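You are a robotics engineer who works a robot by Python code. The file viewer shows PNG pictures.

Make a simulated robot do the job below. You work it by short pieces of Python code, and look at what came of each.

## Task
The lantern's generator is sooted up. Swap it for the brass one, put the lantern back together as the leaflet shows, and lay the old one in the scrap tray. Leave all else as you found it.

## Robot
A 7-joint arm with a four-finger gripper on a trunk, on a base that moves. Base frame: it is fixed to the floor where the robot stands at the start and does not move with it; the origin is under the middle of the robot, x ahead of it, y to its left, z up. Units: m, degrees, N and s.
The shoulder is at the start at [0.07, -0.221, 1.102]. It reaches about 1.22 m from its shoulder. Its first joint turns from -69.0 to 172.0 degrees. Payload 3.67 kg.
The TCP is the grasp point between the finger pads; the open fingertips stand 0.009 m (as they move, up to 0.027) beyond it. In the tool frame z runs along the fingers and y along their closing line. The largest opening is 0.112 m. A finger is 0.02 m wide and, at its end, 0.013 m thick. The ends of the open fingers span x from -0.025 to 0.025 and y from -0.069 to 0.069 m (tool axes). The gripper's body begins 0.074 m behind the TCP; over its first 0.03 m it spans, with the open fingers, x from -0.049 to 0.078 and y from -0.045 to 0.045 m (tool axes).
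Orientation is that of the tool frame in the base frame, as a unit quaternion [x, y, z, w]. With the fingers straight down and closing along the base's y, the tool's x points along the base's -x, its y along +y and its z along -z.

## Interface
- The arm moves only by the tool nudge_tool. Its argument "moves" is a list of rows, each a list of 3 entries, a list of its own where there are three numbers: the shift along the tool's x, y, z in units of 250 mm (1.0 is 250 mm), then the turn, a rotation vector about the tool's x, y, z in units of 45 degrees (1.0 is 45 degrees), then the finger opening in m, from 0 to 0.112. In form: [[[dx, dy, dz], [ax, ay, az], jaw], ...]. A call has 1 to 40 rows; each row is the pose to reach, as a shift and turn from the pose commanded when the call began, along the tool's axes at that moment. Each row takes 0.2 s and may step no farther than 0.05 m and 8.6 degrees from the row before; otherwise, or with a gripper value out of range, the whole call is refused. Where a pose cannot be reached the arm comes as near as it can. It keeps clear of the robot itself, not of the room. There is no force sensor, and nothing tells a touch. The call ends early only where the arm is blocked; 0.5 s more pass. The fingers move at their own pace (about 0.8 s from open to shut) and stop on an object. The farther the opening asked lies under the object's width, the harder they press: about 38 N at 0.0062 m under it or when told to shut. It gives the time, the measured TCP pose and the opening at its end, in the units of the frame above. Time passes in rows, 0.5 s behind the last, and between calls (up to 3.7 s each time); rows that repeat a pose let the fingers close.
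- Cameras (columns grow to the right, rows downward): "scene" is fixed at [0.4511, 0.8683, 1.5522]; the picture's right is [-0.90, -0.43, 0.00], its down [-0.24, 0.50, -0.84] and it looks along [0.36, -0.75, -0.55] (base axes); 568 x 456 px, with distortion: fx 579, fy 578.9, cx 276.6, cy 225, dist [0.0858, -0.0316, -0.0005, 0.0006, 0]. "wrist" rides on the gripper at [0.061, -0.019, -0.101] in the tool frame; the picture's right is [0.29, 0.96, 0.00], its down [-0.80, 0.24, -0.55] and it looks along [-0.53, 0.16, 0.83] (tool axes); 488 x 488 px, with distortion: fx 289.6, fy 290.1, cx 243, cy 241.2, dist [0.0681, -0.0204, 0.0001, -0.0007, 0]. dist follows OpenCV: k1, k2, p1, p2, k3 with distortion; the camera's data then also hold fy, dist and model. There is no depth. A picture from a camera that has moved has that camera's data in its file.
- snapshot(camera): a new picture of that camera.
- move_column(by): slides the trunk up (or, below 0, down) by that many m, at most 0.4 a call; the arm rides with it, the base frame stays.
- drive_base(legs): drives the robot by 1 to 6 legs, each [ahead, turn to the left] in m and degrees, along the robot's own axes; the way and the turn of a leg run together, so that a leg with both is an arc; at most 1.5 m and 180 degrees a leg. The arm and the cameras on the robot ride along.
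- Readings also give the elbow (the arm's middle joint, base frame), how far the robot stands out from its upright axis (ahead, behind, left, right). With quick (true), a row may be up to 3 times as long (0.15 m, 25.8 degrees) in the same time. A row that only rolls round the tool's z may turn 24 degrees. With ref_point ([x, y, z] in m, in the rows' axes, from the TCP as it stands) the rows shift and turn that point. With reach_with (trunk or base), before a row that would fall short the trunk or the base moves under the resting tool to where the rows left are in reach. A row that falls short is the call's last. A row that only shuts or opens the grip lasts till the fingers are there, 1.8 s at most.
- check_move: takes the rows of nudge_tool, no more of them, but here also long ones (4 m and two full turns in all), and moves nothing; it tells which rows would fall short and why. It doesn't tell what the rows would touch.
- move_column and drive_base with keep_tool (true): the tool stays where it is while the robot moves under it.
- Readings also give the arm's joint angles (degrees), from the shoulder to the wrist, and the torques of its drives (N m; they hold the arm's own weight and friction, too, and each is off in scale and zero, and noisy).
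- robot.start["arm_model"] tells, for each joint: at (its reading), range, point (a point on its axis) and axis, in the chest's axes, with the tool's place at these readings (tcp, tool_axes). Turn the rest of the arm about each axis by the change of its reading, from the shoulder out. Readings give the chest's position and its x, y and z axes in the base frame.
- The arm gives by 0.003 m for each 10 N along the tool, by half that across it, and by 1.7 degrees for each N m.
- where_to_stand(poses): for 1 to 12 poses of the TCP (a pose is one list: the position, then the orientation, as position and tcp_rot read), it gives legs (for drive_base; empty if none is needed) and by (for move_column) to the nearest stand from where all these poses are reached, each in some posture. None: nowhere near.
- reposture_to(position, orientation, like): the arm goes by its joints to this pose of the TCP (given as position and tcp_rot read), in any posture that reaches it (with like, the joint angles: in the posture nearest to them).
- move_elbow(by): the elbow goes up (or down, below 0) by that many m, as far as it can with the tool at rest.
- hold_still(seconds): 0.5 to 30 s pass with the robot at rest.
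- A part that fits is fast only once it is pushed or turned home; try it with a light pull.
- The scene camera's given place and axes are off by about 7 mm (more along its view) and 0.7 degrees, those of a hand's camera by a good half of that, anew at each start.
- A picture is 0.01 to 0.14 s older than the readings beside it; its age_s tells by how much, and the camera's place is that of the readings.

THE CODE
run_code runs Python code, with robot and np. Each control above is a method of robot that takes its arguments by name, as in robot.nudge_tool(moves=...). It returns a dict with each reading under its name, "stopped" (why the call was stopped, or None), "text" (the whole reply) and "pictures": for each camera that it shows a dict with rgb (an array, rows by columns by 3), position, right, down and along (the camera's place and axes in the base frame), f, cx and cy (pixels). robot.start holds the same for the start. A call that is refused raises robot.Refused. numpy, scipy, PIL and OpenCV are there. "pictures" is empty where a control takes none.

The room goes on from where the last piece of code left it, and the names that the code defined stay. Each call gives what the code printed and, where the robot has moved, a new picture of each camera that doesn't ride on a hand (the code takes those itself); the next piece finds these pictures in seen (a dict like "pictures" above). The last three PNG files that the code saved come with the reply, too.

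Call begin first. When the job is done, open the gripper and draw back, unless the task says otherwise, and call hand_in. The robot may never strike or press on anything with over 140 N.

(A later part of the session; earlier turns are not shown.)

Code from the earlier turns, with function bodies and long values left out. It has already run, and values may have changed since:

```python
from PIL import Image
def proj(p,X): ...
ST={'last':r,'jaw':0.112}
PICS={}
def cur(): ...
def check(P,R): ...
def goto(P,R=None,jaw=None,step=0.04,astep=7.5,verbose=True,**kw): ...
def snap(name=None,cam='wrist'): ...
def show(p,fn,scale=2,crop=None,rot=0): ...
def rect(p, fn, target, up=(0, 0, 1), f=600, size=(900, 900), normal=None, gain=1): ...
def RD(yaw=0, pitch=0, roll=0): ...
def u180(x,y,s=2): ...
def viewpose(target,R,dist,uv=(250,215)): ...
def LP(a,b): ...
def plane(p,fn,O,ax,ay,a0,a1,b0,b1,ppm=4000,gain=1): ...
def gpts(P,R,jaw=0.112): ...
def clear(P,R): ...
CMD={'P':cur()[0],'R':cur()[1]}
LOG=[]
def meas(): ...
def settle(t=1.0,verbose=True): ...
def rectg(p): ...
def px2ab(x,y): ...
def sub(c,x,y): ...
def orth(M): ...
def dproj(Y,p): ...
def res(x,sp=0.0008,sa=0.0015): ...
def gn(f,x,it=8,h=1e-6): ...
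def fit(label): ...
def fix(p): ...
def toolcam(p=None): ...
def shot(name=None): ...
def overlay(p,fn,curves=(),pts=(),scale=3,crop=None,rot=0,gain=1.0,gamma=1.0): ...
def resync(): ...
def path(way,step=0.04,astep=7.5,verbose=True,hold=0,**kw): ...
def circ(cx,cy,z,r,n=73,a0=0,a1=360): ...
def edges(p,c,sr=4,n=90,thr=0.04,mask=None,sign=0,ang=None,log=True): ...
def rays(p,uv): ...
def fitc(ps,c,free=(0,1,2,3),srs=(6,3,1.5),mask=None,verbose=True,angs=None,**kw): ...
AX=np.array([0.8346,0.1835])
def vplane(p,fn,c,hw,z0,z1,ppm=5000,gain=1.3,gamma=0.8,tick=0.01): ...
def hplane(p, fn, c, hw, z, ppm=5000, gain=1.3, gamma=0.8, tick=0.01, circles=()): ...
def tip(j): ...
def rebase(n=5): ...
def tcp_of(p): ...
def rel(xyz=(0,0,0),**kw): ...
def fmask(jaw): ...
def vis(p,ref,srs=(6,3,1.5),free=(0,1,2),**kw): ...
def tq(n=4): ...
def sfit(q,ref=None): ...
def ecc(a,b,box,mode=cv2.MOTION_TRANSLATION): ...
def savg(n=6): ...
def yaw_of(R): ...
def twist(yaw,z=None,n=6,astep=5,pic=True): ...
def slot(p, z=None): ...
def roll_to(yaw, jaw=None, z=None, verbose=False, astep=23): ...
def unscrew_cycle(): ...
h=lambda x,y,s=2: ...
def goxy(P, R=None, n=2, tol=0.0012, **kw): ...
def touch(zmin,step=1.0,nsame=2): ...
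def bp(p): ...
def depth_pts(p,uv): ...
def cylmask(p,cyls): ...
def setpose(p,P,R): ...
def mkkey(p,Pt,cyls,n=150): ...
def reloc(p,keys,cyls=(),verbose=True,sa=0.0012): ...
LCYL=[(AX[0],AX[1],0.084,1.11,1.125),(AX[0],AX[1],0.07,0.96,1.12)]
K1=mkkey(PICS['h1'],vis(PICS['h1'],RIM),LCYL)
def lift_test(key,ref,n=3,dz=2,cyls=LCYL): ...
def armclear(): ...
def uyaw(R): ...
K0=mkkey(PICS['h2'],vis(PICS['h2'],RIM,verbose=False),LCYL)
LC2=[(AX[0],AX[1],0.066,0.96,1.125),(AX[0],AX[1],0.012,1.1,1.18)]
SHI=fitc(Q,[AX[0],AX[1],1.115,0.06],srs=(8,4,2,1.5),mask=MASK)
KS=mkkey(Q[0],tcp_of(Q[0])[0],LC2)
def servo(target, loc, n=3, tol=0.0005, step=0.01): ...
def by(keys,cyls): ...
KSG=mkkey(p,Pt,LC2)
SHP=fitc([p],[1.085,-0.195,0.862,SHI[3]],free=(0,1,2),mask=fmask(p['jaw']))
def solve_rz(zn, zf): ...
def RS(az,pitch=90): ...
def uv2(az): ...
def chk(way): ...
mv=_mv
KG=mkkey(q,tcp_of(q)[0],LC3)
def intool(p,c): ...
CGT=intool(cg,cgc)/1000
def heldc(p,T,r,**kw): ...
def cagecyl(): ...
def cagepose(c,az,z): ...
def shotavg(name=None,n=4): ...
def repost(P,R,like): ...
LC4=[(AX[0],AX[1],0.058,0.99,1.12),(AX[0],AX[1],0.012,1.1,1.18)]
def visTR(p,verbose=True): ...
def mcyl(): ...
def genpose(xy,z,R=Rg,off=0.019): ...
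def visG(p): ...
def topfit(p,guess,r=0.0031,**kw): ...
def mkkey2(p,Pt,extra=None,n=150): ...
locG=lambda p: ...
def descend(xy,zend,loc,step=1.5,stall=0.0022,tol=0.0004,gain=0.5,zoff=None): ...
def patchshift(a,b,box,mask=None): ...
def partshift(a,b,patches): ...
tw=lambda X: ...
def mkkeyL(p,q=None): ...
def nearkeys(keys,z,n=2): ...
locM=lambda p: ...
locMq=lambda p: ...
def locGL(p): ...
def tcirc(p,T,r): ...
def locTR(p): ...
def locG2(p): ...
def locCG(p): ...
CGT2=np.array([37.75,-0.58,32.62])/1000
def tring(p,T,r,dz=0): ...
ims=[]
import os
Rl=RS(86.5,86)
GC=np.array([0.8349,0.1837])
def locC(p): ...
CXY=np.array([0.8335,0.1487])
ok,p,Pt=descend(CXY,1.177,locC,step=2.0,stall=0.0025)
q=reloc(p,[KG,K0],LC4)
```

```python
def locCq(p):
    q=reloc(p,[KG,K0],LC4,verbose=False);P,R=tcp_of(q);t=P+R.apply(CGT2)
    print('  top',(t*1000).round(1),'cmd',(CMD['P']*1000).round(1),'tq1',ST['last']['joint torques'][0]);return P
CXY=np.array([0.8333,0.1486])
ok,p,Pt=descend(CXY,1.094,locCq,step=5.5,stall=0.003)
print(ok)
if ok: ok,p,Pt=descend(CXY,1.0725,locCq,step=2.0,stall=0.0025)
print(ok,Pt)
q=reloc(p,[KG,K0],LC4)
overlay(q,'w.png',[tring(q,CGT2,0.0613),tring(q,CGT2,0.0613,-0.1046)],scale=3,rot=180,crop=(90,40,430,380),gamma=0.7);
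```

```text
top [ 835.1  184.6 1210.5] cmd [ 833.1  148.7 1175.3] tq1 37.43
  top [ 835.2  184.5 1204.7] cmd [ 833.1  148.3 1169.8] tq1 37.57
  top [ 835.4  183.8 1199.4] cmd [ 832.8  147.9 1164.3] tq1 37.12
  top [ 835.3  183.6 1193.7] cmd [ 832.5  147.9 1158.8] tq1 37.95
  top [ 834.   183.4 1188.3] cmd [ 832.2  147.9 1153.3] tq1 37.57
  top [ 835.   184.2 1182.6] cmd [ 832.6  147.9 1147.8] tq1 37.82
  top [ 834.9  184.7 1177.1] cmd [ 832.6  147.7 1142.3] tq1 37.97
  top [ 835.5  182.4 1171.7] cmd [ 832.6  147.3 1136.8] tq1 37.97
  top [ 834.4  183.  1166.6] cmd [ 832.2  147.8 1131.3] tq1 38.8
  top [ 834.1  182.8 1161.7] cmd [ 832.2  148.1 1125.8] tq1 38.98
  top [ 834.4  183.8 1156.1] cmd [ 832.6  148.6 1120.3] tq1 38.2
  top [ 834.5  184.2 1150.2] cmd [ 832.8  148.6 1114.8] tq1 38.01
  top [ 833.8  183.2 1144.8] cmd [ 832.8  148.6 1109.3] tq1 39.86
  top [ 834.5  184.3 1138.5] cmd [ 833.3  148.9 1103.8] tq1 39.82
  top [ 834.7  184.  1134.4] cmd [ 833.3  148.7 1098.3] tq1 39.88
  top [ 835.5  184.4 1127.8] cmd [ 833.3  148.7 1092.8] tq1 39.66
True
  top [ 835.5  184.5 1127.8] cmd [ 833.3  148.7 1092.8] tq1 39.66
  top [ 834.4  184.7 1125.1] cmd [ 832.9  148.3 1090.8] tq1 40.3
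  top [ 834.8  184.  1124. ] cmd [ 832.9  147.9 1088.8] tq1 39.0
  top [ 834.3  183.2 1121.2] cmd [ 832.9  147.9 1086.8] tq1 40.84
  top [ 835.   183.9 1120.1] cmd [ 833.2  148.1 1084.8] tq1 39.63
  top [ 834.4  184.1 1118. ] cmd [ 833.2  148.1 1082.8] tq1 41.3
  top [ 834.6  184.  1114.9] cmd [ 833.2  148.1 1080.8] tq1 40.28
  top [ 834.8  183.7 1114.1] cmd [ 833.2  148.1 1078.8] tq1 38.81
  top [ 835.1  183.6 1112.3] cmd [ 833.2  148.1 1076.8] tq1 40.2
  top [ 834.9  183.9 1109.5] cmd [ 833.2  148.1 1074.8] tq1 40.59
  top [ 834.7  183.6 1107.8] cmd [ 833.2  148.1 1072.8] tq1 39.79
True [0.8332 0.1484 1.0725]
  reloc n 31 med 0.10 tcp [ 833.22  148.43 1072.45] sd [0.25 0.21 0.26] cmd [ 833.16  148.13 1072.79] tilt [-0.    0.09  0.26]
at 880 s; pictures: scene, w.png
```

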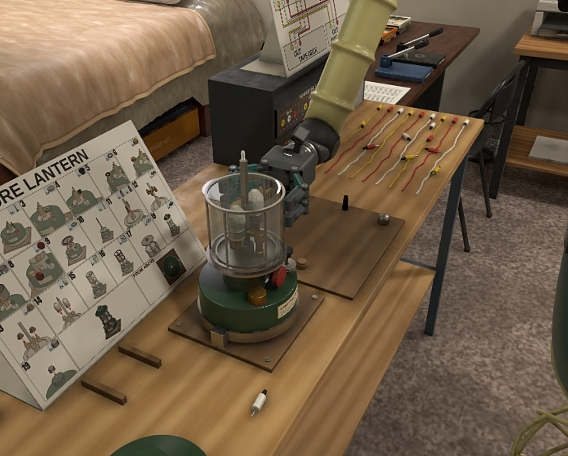

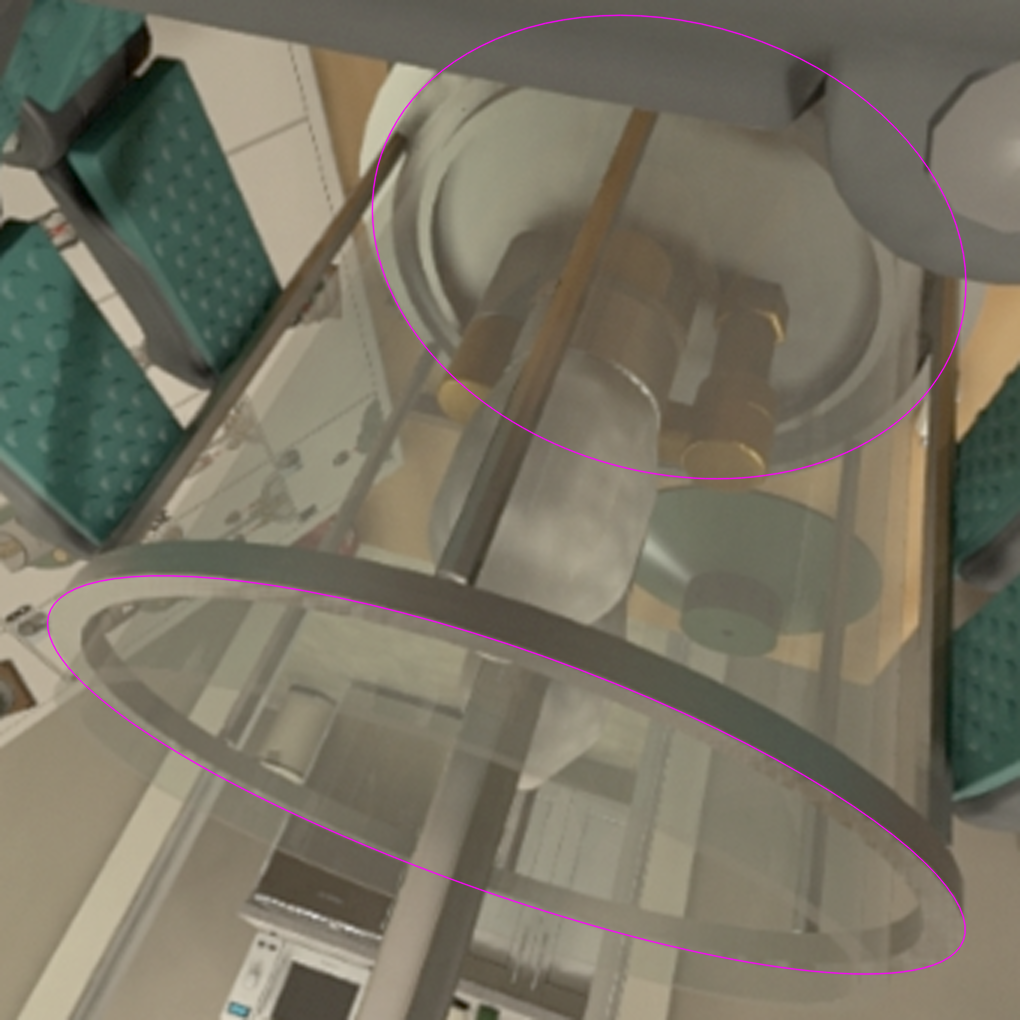

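```python
o=reloc(PICS['cg'],[KG,K0],LC4);heldc(o,CGT,0.0613)
for i in range(5):
    rel((0,0,-1.0),verbose=False);p=shot();Pt=locCq(p)
    if Pt[2]+Rl.apply(CGT2)[2]<1.1046: break
mv(jaw=0.112,hold=3);settle(0.5,False)
p=shotavg('cg7');q=reloc(p,[KG,K0],LC4);c=heldc(q,CGT2,0.0613)
overlay(q,'w.png',[circ(*c)],scale=3,rot=180,crop=(70,40,450,380),gamma=0.7);
```

```text
reloc n 30 med 0.11 tcp [ 833.24  149.23 1068.45] sd [0.25 0.22 0.27] cmd [ 832.97  148.59 1069.78] tilt [ 0.24  0.02 -0.26]
   part in tool [38.23 -0.28 32.16] at [ 835.3  183.8 1104.5] open 0.1065
  top [ 834.9  183.6 1106.8] cmd [ 833.2  148.1 1071.8] tq1 39.34
  top [ 834.9  183.5 1105.1] cmd [ 833.2  148.1 1070.8] tq1 40.39
  top [ 834.9  183.4 1104.4] cmd [ 833.2  148.1 1069.8] tq1 38.08
cmd [0.8332 0.1481 1.0698] err mm [-1.3 -1.9 -0.4] deg [-0.01 -0.01 -0.05] open 0.1118 J6,7 [-60.9, 12.0] tq [39.03, -6.39, 10.63, -2.58, 0.65, -1.46, -0.28]
  reloc n 31 med 0.14 tcp [ 833.34  148.05 1068.95] sd [0.27 0.22 0.27] cmd [ 833.16  148.13 1069.79] tilt [-0.01 -0.05 -0.05]
   part in tool [38.22 -0.65 32.89] at [ 834.9  183.5 1104.8] open 0.1118
at 884 s; pictures: scene, w.png
```

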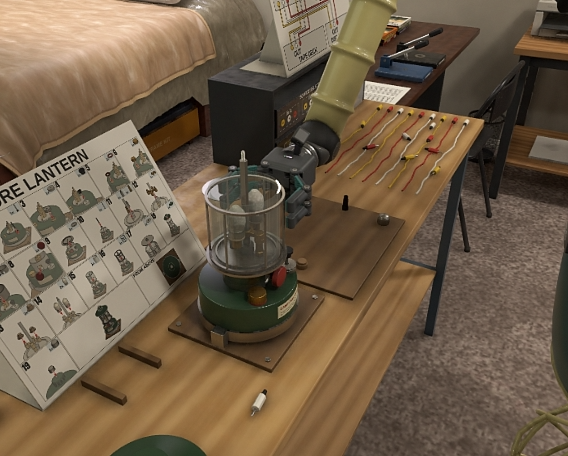

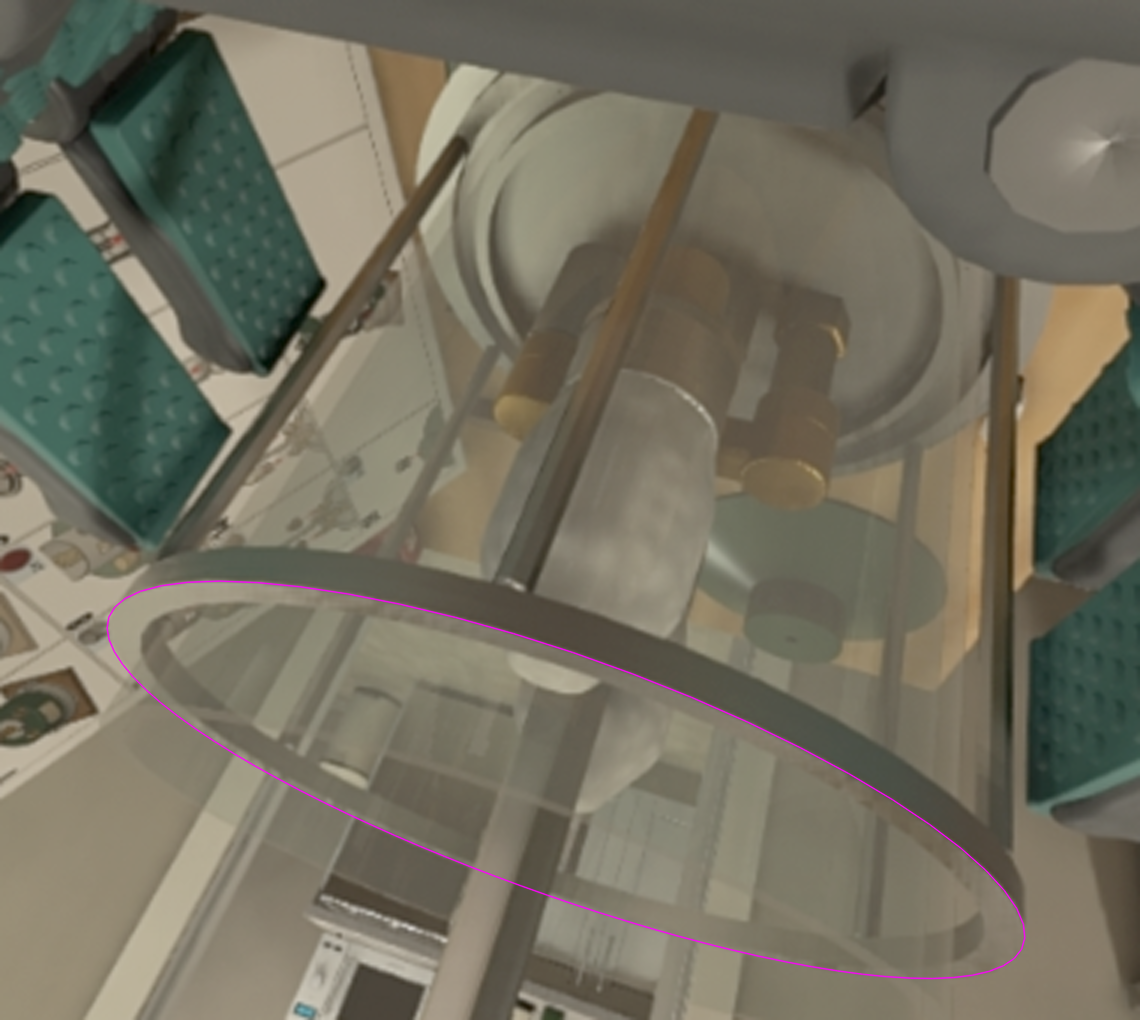

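```python
u3=np.r_[uv2(86.5)[:2],0]
mv(CMD['P']-0.02*u3,step=0.005,verbose=False)
mv([0.828,0.064,1.09],RS(87,84),step=0.02,verbose=False)
p=shotavg('cg8');overlay(p,'w.png',[],scale=2,rot=180)
mv([0.80,-0.02,1.38],RS(87,75),step=0.04)
print(ST['last']['joint angles'])
repost([0.80,0.0,1.38],RD(-90),[118,40,84,108,110,98,-25])
for i,(Pc,Rc_,Pm,Rm,r) in enumerate(LOG[:217]):
    if Pc[0]>1.0 and (np.linalg.norm(Pc-LOG[i-1][0])>0.008 or abs(r['opening']-LOG[i-1][4]['opening'])>0.002): print(i,(Pc*1000).round(1),r['opening'],r['joint angles'],r['elbow'],r['chest position'])
for k in ['sg','sp','shdown']: print(k,PICS[k]['cmd'][0],PICS[k]['jaw'])
print(SHP,SHI)
```

```text
cmd [ 0.8  -0.02  1.38] err mm [-0.2 -0.4  1.3] deg [ 0.05  0.05 -0.13] open 0.1118 J6,7 [-74.2, 50.8] tq [24.1, -15.92, 7.9, -11.62, 1.3, -0.57, -0.18]
[168.9, 22.6, -9.7, 118.7, 57.1, -74.2, 50.8]
None [0.7981, 0.0007, 1.3804] [0.706, 0.708, 0.0, 0.0] [131.1, 48.8, 78.9, 111.4, 122.3, 99.1, -26.0] [0.5664, -0.4063, 1.5045]
2 [1010.   389.  1105.5] 0.1121 [107.6, 4.9, 65.8, 93.5, 64.6, 68.5, -80.4] [0.776, -0.0452, 1.4466] [0.1963, 0.1703, 1.3021]
3 [1015.9  379.  1097.9] 0.1121 [114.5, 1.6, 56.0, 93.4, 69.8, 59.5, -146.7] [0.7516, -0.0232, 1.4984] [0.1972, 0.171, 1.3038]
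4 [1043.3  399.2 1062.7] 0.1121 [107.2, 1.1, 60.6, 84.9, 72.6, 61.2, -120.5] [0.7733, -0.0165, 1.4366] [0.1965, 0.1705, 1.2991]
5 [1041.1  389.7 1061.2] 0.1121 [104.0, 3.3, 65.7, 81.2, 81.9, 65.0, -96.7] [0.7825, -0.0317, 1.4126] [0.1964, 0.1706, 1.2991]
6 [1010.   389.  1105.5] 0.1121 [106.0, 5.5, 67.2, 93.2, 63.0, 69.5, -36.3] [0.7788, -0.0518, 1.4368] [0.1965, 0.1711, 1.3054]
7 [1027.6  388.8 1085.4] 0.1121 [99.0, 6.9, 72.3, 92.4, 51.9, 74.5, 7.8] [0.788, -0.0667, 1.3747] [0.1972, 0.1701, 1.3009]
9 [1031.3  388.3 1096.5] 0.1121 [83.9, 9.4, 90.1, 93.6, 34.2, 86.7, 87.6] [0.7907, -0.0864, 1.2451] [0.1968, 0.1711, 1.2997]
192 [1075. -200. 1050.] 0.0183 [97.9, 49.6, 77.7, 79.8, 96.4, 85.0, -59.3] [0.6425, -0.4124, 1.3088] [0.1974, 0.1696, 1.268]
193 [1085. -195.  903.] 0.0183 [88.7, 46.6, 75.2, 75.3, 93.4, 74.7, -60.3] [0.6669, -0.3928, 1.2508] [0.1974, 0.1698, 1.2676]
208 [1087.6 -196.4  890.8] 0.0451 [88.0, 46.2, 74.8, 74.3, 93.4, 73.7, -60.9] [0.6656, -0.3893, 1.2459] [0.1973, 0.1706, 1.267]
209 [1087.6 -196.4  910.8] 0.0451 [89.4, 46.7, 74.9, 75.1, 93.9, 75.0, -60.7] [0.665, -0.3928, 1.2542] [0.1974, 0.1706, 1.267]
210 [1050. -180. 1100.] 0.0451 [102.0, 50.8, 77.8, 84.6, 98.0, 88.0, -55.9] [0.6338, -0.4171, 1.3331] [0.1966, 0.1712, 1.2661]
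sg [0.8342 0.1835 1.148 ] 0.0183
sp [ 1.075 -0.2    1.05 ] 0.0183
shdown [ 1.0876 -0.1964  0.9108] 0.0451
[ 1.0914 -0.1963  0.8625  0.0602] [0.8346 0.1835 1.1169 0.0602]
at 895 s; pictures: scene, w.png
```

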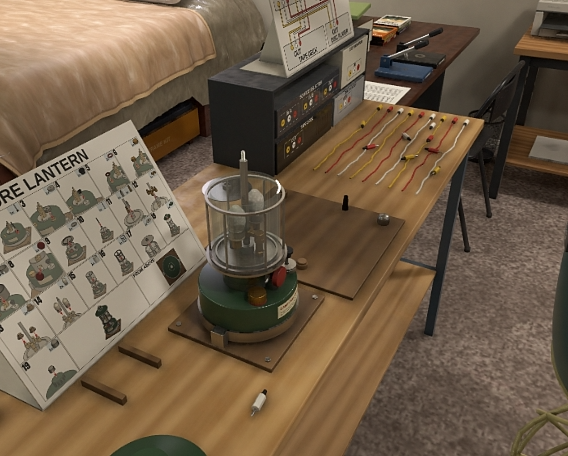

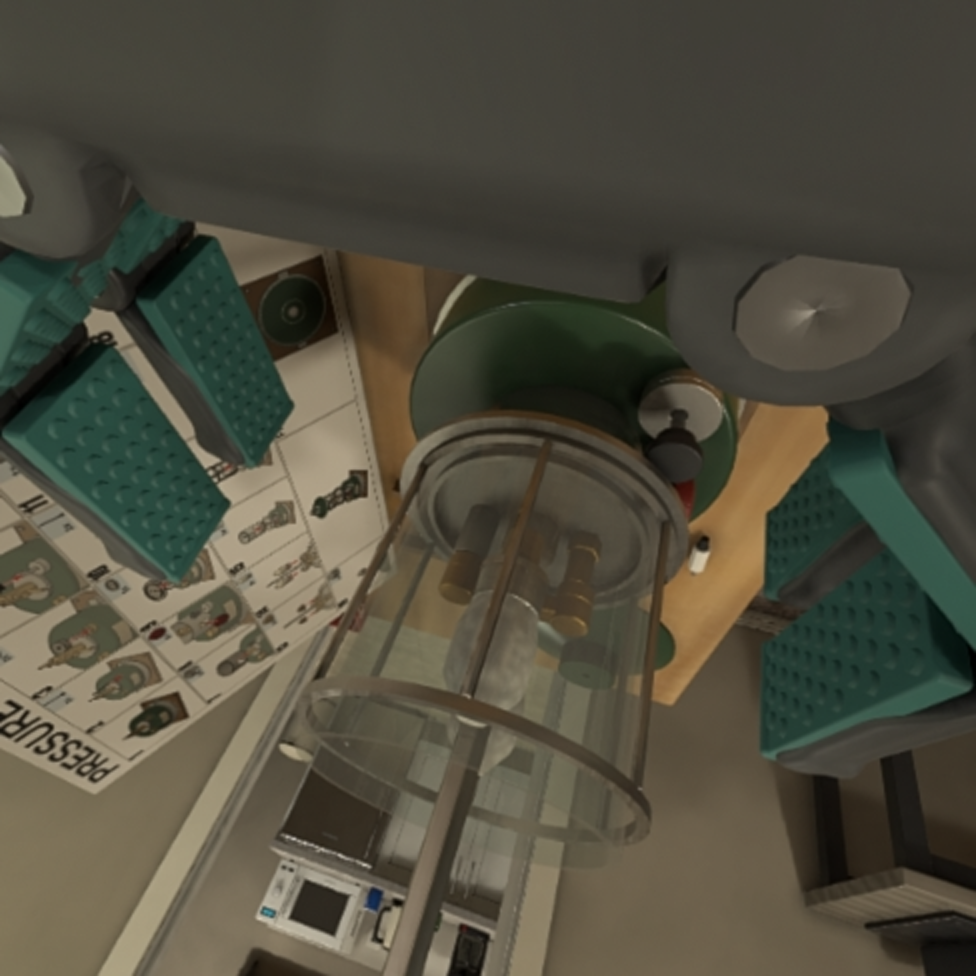

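```python
mv([0.93,-0.11,1.28],RD(-90),jaw=0.045,step=0.04,verbose=False)
mv([1.05,-0.18,1.10],step=0.04,verbose=False)
mv([1.088,-0.195,0.96],step=0.03,verbose=False)
mv([1.090,-0.196,0.925],step=0.012);settle(0.6)
print(ST['last']['joint angles'])
p=shotavg('sh1');Pt=vis(p,SHP)
o=PICS['sg'];c=fitc([o],SHI,free=(0,1,2),srs=(3,1.5),mask=fmask(o['jaw']));print('orig in tool',intool(o,c))
o=PICS['sp'];heldc(o,intool(PICS['sg'],c)/1000,0.0602)
c=fitc([p],SHP,free=(0,1,2),srs=(6,3,1.5),mask=fmask(p['jaw']))
a=overlay(p,None,[circ(*c),circ(c[0],c[1],c[2]+0.0121,0.011)],scale=2);b=overlay(PICS['sp'],None,[],scale=2);Image.fromarray(np.hstack([a,b])).save('w.png')
```

```text
cmd [ 1.09  -0.196  0.925] err mm [-0.4 -2.1  0.4] deg [ 0.08  0.08 -0.  ] open 0.045 J6,7 [71.6, -61.4] tq [48.24, -2.13, 18.79, -2.86, 0.36, 0.47, -0.42]
   settled err [-0.4 -2.3  0.5] [ 0.08  0.08 -0.  ] open 0.045
[95.6, 45.1, 65.7, 74.7, 99.7, 71.6, -61.5]
circle [1091.78 -195.14  861.82   60.16] n [32] med px 0.06
  true tcp [1090.21 -197.43  925.55] cmd [1090. -196.  925.] tilt [ 0.03  0.11 -0.06]
circle [ 832.66  183.2  1117.57   60.16] n [27] med px 0.21
orig in tool [ 0.17 -0.38 28.91]
   part in tool [-0.04 -0.36 29.11] at [1071.4 -198.3 1019. ] open 0.0183
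circle [1091.78 -195.14  861.82   60.16] n [32] med px 0.06
at 903 s; pictures: scene, w.png
```

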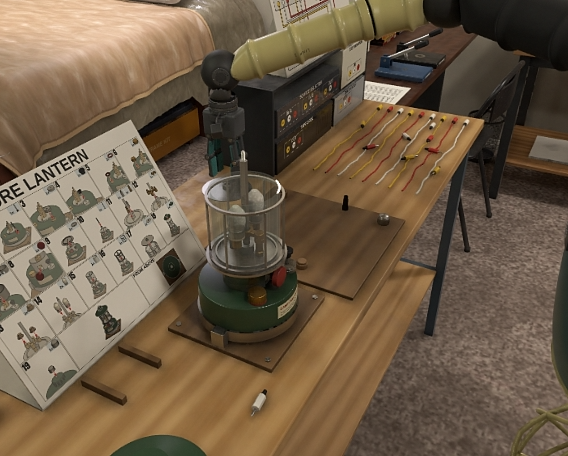

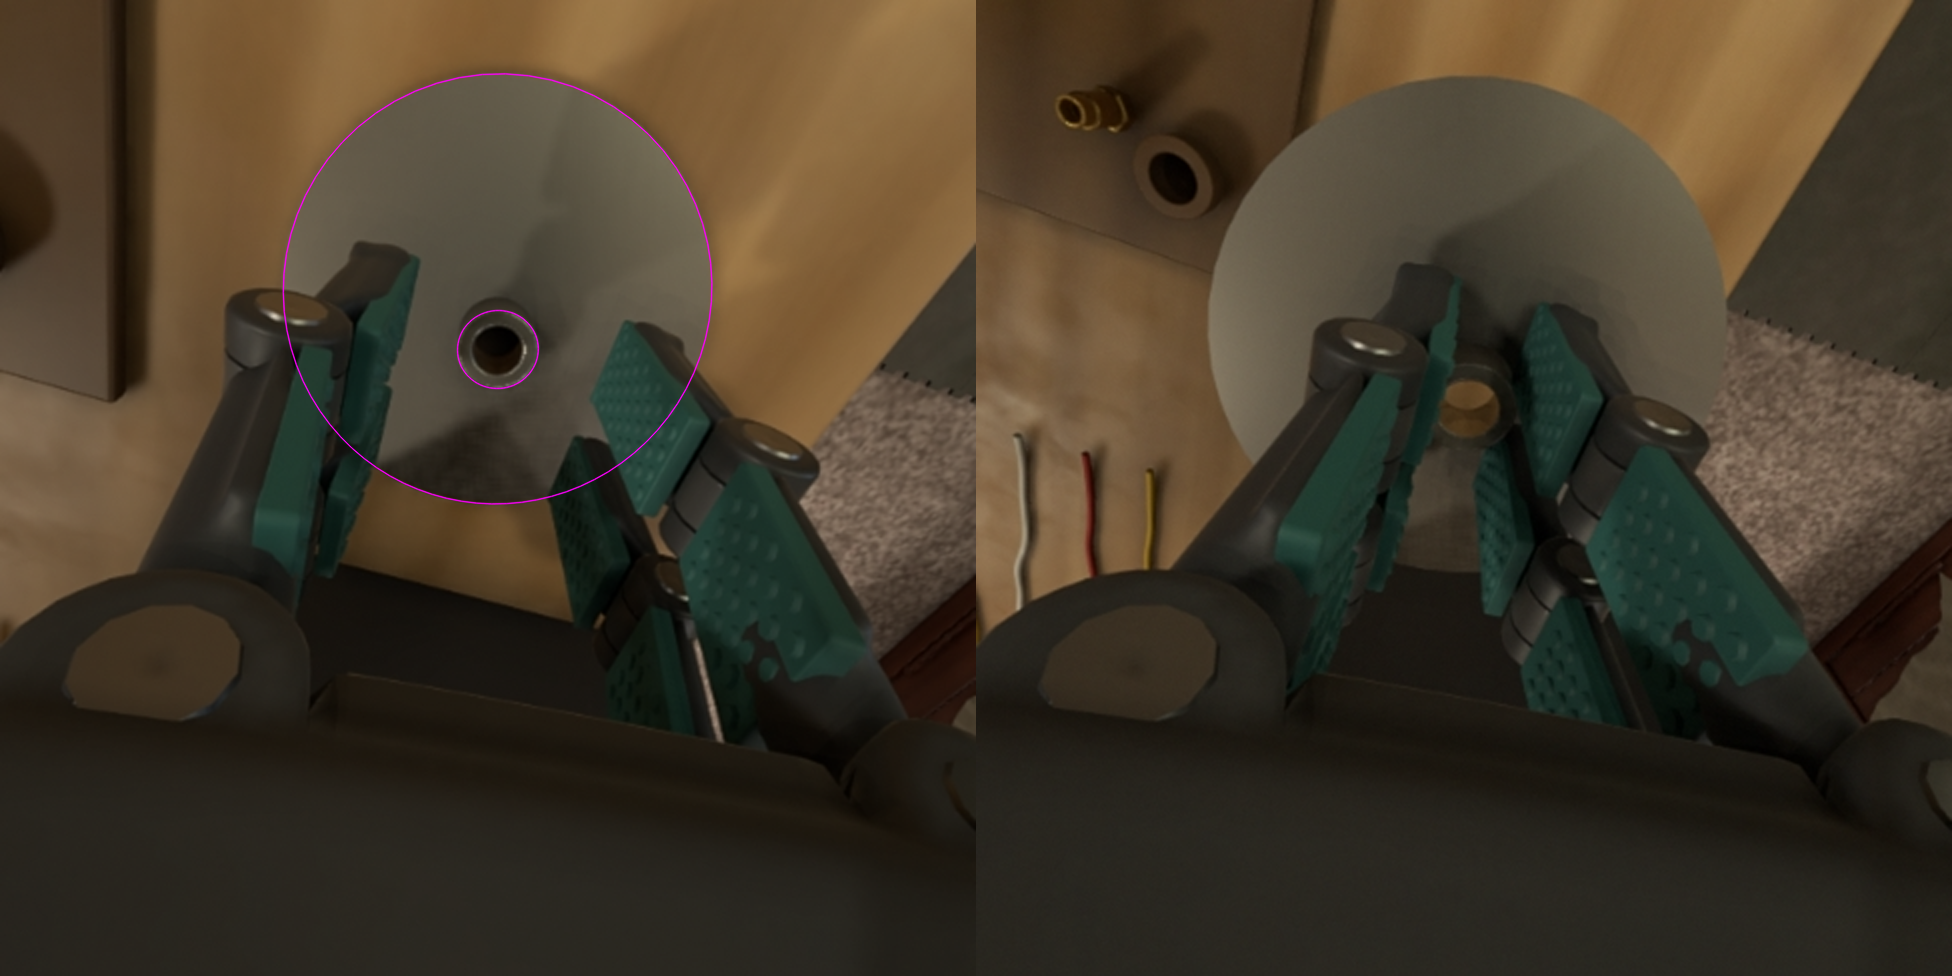

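```python
def locSH(p): return vis(p,SHP,srs=(4,2,1.2),verbose=False)
TG=SHP[:3]+np.array([0.00037,-0.0001,0.0293])
p,Pt=servo(TG+[0,0,0.014],locSH,n=3,step=0.008)
p,Pt=servo(TG+[0,0,0.004],locSH,n=3,step=0.004)
p,Pt=servo(TG,locSH,n=4,step=0.003,tol=0.0006)
overlay(p,'w.png',[],scale=2);
```

```text
true tcp [1090.21 -197.4   925.47] cmd [1090. -196.  925.] tilt [ 0.02  0.12 -0.05]
  true tcp [1092.05 -195.77  909.49] cmd [1091.36 -195.15  908.31] tilt [0.01 0.17 0.03]
  true tcp [1091.75 -195.45  906.24] cmd [1091.16 -195.68  905.21] tilt [0.07 0.1  0.06]
  true tcp [1091.75 -195.46  906.28] cmd [1091.16 -195.68  905.21] tilt [0.06 0.11 0.06]
  true tcp [1091.25 -196.07  897.05] cmd [1091.21 -196.47  896.33] tilt [0.17 0.13 0.03]
  true tcp [1092.51 -196.14  895.29] cmd [1091.68 -196.75  895.3 ] tilt [0.06 0.11 0.01]
  true tcp [1092.5 -196.2  895.3] cmd [1091.68 -196.75  895.3 ] tilt [0.06 0.11 0.  ]
  true tcp [1091.35 -196.66  893.41] cmd [1091.1  -196.92  892.36] tilt [0.03 0.1  0.12]
  true tcp [1092.46 -196.51  891.75] cmd [1091.49 -196.69  891.02] tilt [0.12 0.09 0.03]
  true tcp [1092.39 -196.53  891.81] cmd [1090.94 -196.6   891.1 ] tilt [0.12 0.09 0.03]
at 913 s; pictures: scene, w.png
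```

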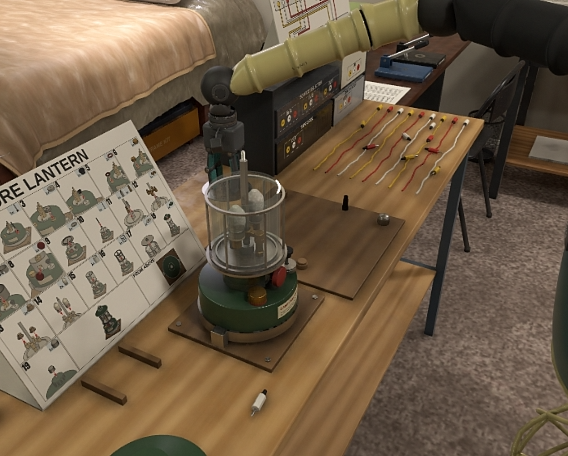

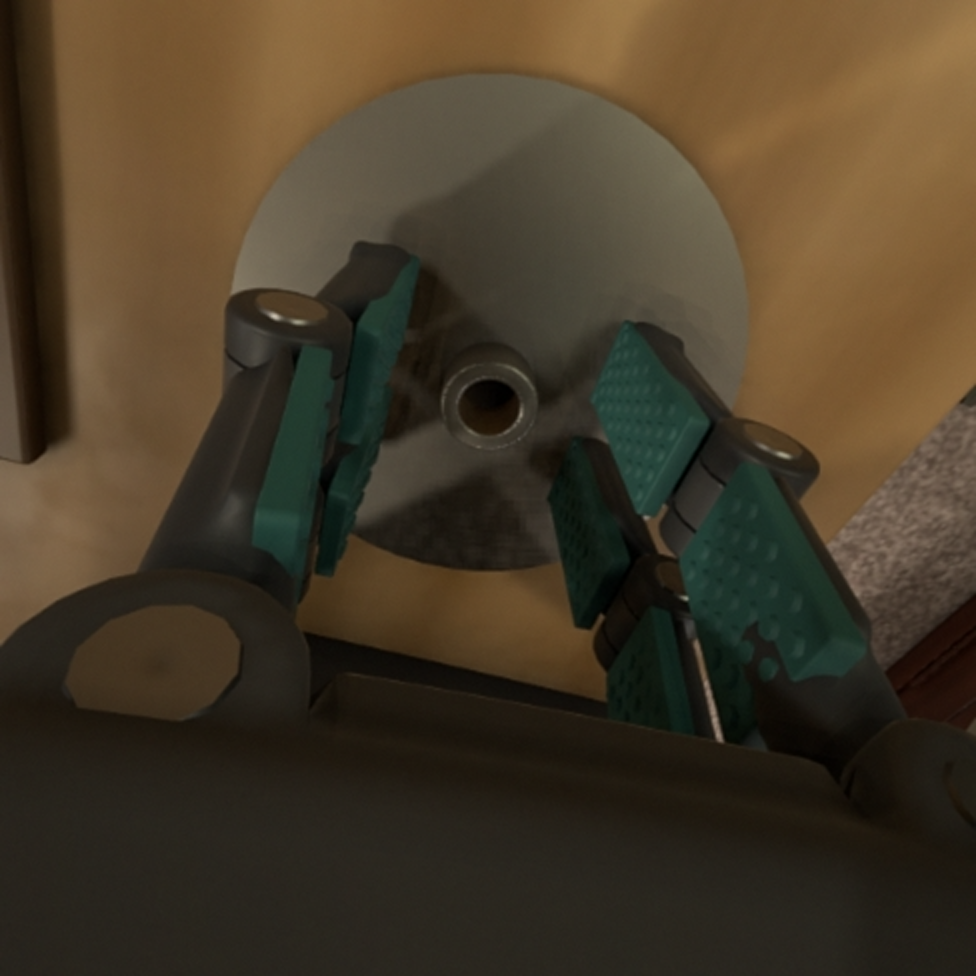

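```python
SHT=np.array([0.0001,-0.00037,0.029])
mv(jaw=0.013,hold=3);settle(0.5)
p=shotavg('sh2');heldc(p,SHT,0.0602)
rel((0,0,15),step=0.004);settle(0.5,False)
p=shotavg('sh3');c=heldc(p,SHT,0.0602)
a=overlay(p,None,[circ(*c)],scale=2);b=overlay(PICS['sp'],None,[],scale=2);Image.fromarray(np.hstack([a,b])).save('w.png')
```

```text
cmd [ 1.0909 -0.1966  0.8911] err mm [ 1.2  1.2 -0.4] deg [ 0.08  0.08 -0.  ] open 0.0181 J6,7 [69.3, -61.7] tq [46.43, -1.57, 16.87, -1.68, 0.33, 0.37, -0.31]
   settled err [ 1.2  1.2 -0.4] [ 0.08  0.08 -0.  ] open 0.0181
   part in tool [ 0.18 -0.34 29.67] at [1090.6 -194.4  862. ] open 0.0181
cmd [ 1.0909 -0.1966  0.9061] err mm [ 0.3 -0.5 -0.3] deg [ 0.08  0.08 -0.  ] open 0.0181 J6,7 [70.2, -61.8] tq [49.03, -1.08, 17.99, -2.9, 0.41, 0.48, -0.28]
   part in tool [ 0.21 -0.31 29.69] at [1092.1 -196.1  875.2] open 0.0181
at 916 s; pictures: scene, w.png
```

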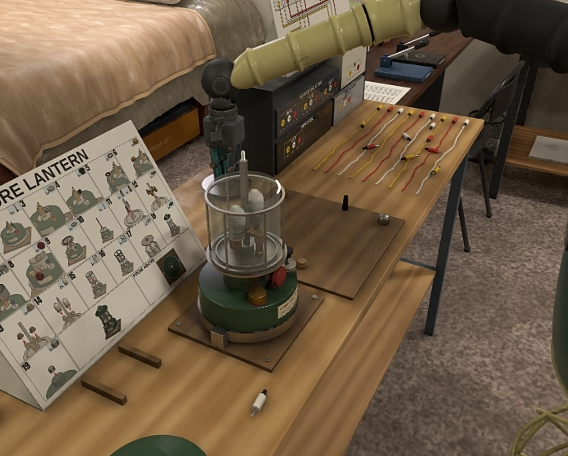

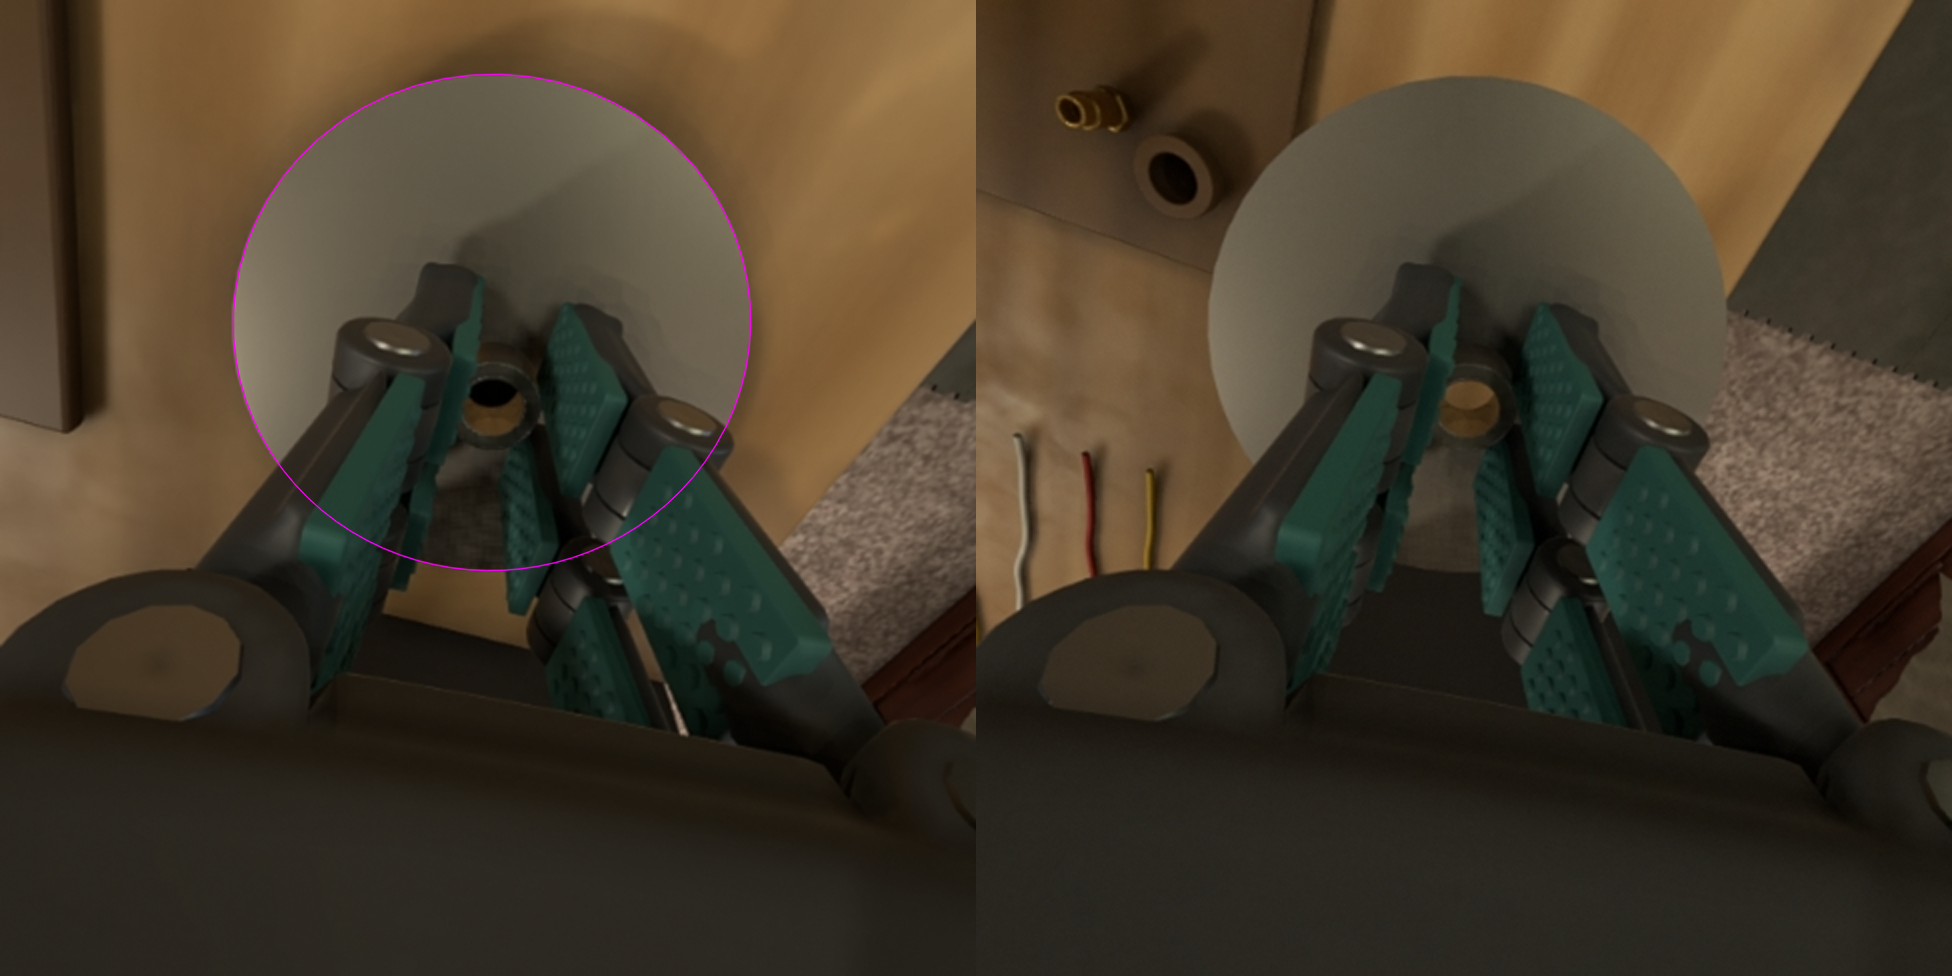

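```python
SHT2=np.array([0.00021,-0.00031,0.0297])
mv([1.085,-0.195,1.0],step=0.02,verbose=False)
mv([1.05,-0.16,1.15],step=0.035,verbose=False)
mv([0.96,0.0,1.26],step=0.035,verbose=False)
mv([AX[0],AX[1],1.26],step=0.025,verbose=False)
mv([AX[0],AX[1],1.222],step=0.012);settle(0.6)
print(ST['last']['joint angles']); print('LC2',LC2,'LC4',LC4,'LCYL',LCYL)
p=shotavg('sh4');c=heldc(p,SHT2,0.0602)
def cyS(p):
    P,R=tcp_of(p);return [(P[0],P[1],0.066,P[2]-0.036,P[2]-0.026)]
overlay(p,'w.png',[circ(*c)],pts=[np.r_[AX,1.1745]],scale=2);
```

```text
cmd [0.8346 0.1835 1.222 ] err mm [ 0.1 -0.6 -1.5] deg [ 0.08  0.08 -0.  ] open 0.0181 J6,7 [83.4, -13.5] tq [41.64, -1.67, 18.56, -6.12, 0.16, 0.15, -0.36]
   settled err [ 0.3 -0.7 -1.6] [ 0.08  0.08 -0.  ] open 0.0181
[118.6, 30.8, 76.3, 110.2, 113.6, 83.4, -13.5]
LC2 [(np.float64(0.8346), np.float64(0.1835), 0.066, 0.96, 1.125), (np.float64(0.8346), np.float64(0.1835), 0.012, 1.1, 1.18)] LC4 [(np.float64(0.8346), np.float64(0.1835), 0.058, 0.99, 1.12), (np.float64(0.8346), np.float64(0.1835), 0.012, 1.1, 1.18)] LCYL [(np.float64(0.8346), np.float64(0.1835), 0.084, 1.11, 1.125), (np.float64(0.8346), np.float64(0.1835), 0.07, 0.96, 1.12)]
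   part in tool [ 0.21 -0.33 29.61] at [ 835.4  183.7 1191.3] open 0.0181
at 926 s; pictures: scene, w.png
```

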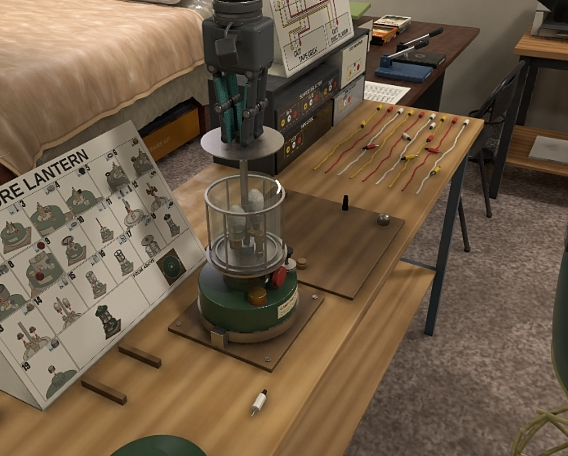

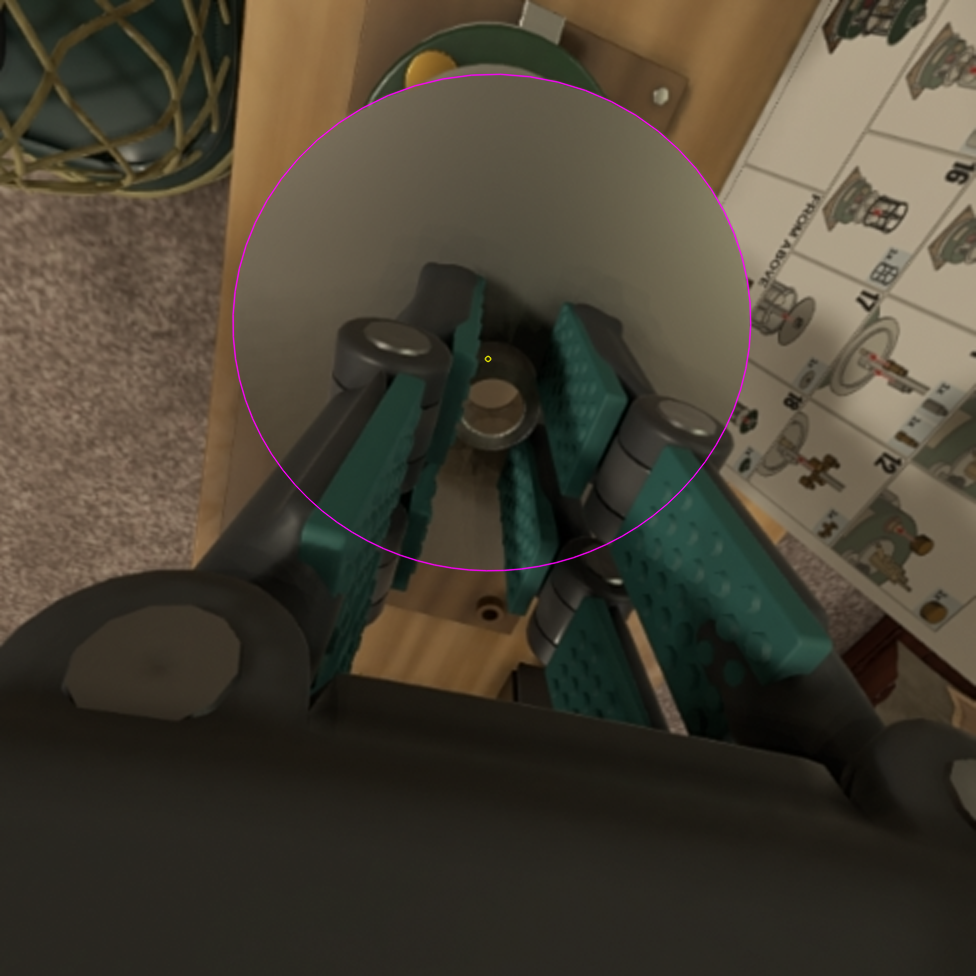

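```python
def cyS(p):
    P,R=tcp_of(p);return LC2+[(P[0],P[1],0.064,P[2]-0.034,P[2]-0.027)]
KSS=[KSG,KS,K1]
q=reloc(p,KSS,cyS(p))
ims=[]
for k in ['glup','gl4','s2','s3']:
    o=PICS[k];oq=reloc(o,KSS,LC2);print(k,o['jaw'])
    if k.startswith('gl'): visTR(o)
    uv=proj(oq,np.array([np.r_[AX,1.165]]))[0].round().astype(int)
    ims.append(overlay(oq,None,[circ(AX[0],AX[1],1.161,0.00577),circ(AX[0],AX[1],1.1745,0.003)],scale=8,crop=(uv[0]-30,uv[1]-40,uv[0]+30,uv[1]+40),gamma=0.7))
Image.fromarray(np.hstack(ims)).save('w5.png')
```

```text
reloc n 139 med 0.08 tcp [ 834.66  183.55 1221.38] sd [0.24 0.23 0.14] cmd [ 834.6  183.5 1222. ] tilt [0.1  0.03 0.1 ]
  reloc n 159 med 0.10 tcp [ 836.72  184.31 1199.49] sd [0.18 0.1  0.09] cmd [ 834.61  184.24 1200.  ] tilt [ 0.07 -0.02  0.22]
glup 0.112
  TR tcp [ 836.62  184.35 1199.25] cmd [ 834.61  184.24 1200.  ] tq 40.74
  reloc n 31 med 0.36 tcp [ 834.94  183.99 1120.77] sd [0.35 0.31 0.4 ] cmd [ 834.85  184.04 1122.23] tilt [0.03 0.01 0.09]
gl4 0.1083
  TR tcp [ 834.75  183.74 1121.39] cmd [ 834.85  184.04 1122.23] tq 40.74
  reloc n 77 med 0.09 tcp [ 832.61  183.63 1213.97] sd [0.32 0.29 0.21] cmd [ 834.6  183.5 1215. ] tilt [ 0.18  0.04 -0.13]
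s2 0.1115
reloc failed 1
s3 0.1115
at 926 s; pictures: w5.png
```

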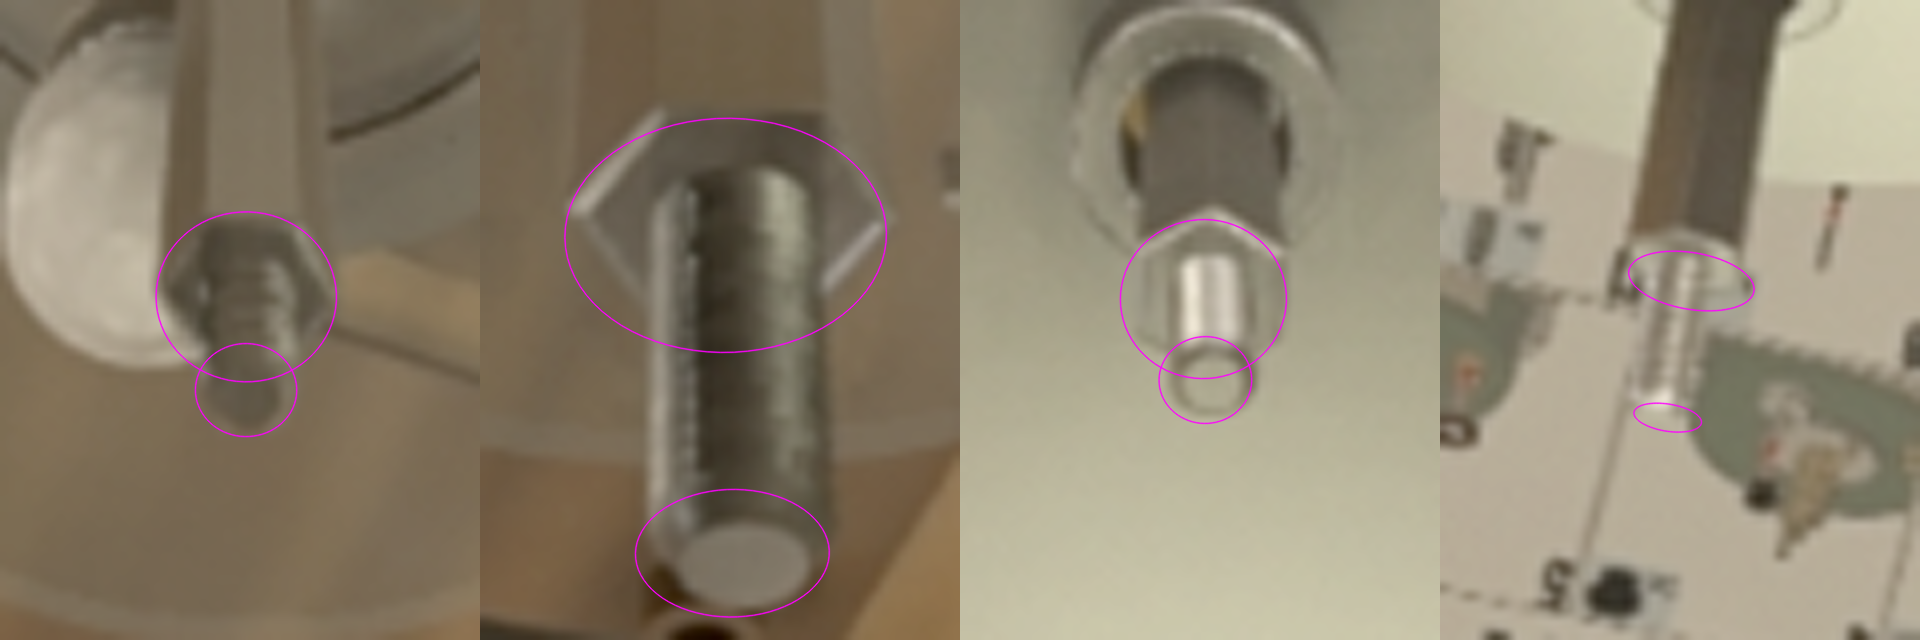

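```python
SXY=np.array([0.83492,0.1833])
def locS(p):
    q=reloc(p,KSS,cyS(p),verbose=False);P,R=tcp_of(q);c=fitc([q],np.r_[P+R.apply(SHT2),0.0602],free=(0,1,2),srs=(2,1.2),mask=fmask(p['jaw']),thr=0.02,verbose=False)
    print('  tcp',(P*1000).round(2),'cmd',(CMD['P']*1000).round(2),'shield',(c[:3]*1000).round(2),'in tool',intool(q,c),'tq1',ST['last']['joint torques'][0]);return P
p,Pt=servo([SXY[0],SXY[1],1.21],locS,n=3,step=0.005)
ok,p,Pt=descend(SXY,1.1975,locS,step=2.5)
p,Pt=servo([SXY[0],SXY[1],1.1955],locS,n=4,step=0.003,tol=0.0004)
overlay(p,'w.png',[],scale=6,crop=(190,140,310,260),gamma=0.6);
```

```text
tcp [ 834.81  183.46 1221.33] cmd [ 834.6  183.5 1222. ] shield [ 834.47  183.73 1191.73] in tool [ 0.21 -0.31 29.61] tq1 40.56
  tcp [ 834.68  184.02 1211.6 ] cmd [ 834.7   183.36 1212.37] shield [ 834.35  184.25 1182.13] in tool [ 0.18 -0.33 29.48] tq1 41.89
  tcp [ 834.81  183.29 1211.04] cmd [ 834.9   182.75 1211.  ] shield [ 834.44  183.52 1181.53] in tool [ 0.19 -0.35 29.51] tq1 40.54
  tcp [ 834.77  183.28 1211.04] cmd [ 834.9   182.75 1211.  ] shield [ 834.41  183.53 1181.48] in tool [ 0.2  -0.34 29.57] tq1 40.54
  tcp [ 834.44  183.36 1208.48] cmd [ 834.9   182.75 1208.5 ] shield [ 834.11  183.65 1178.93] in tool [ 0.22 -0.33 29.55] tq1 42.15
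  tcp [ 835.13  182.77 1205.84] cmd [ 835.14  182.75 1206.  ] shield [ 834.79  183.04 1176.33] in tool [ 0.2  -0.32 29.51] tq1 40.68
  tcp [ 834.95  182.93 1203.21] cmd [ 835.14  183.02 1203.5 ] shield [ 834.64  183.21 1173.64] in tool [ 0.22 -0.31 29.57] tq1 40.53
  tcp [ 835.06  183.1  1200.89] cmd [ 835.14  183.02 1201.  ] shield [ 834.71  183.41 1171.3 ] in tool [ 0.23 -0.33 29.59] tq1 42.09
  tcp [ 835.29  183.14 1198.3 ] cmd [ 835.14  183.02 1198.5 ] shield [ 834.95  183.4  1168.81] in tool [ 0.21 -0.33 29.49] tq1 41.32
  tcp [ 835.19  183.53 1195.99] cmd [ 835.14  183.02 1196.  ] shield [ 834.83  183.8  1166.42] in tool [ 0.21 -0.33 29.57] tq1 41.12
  tcp [ 835.21  183.6  1195.92] cmd [ 835.14  183.02 1196.  ] shield [ 834.83  183.9  1166.3 ] in tool [ 0.23 -0.34 29.63] tq1 40.9
  tcp [ 835.3   183.22 1195.34] cmd [ 834.89  182.76 1195.64] shield [ 834.95  183.49 1165.8 ] in tool [ 0.21 -0.32 29.54] tq1 40.84
at 934 s; pictures: scene, w.png
```

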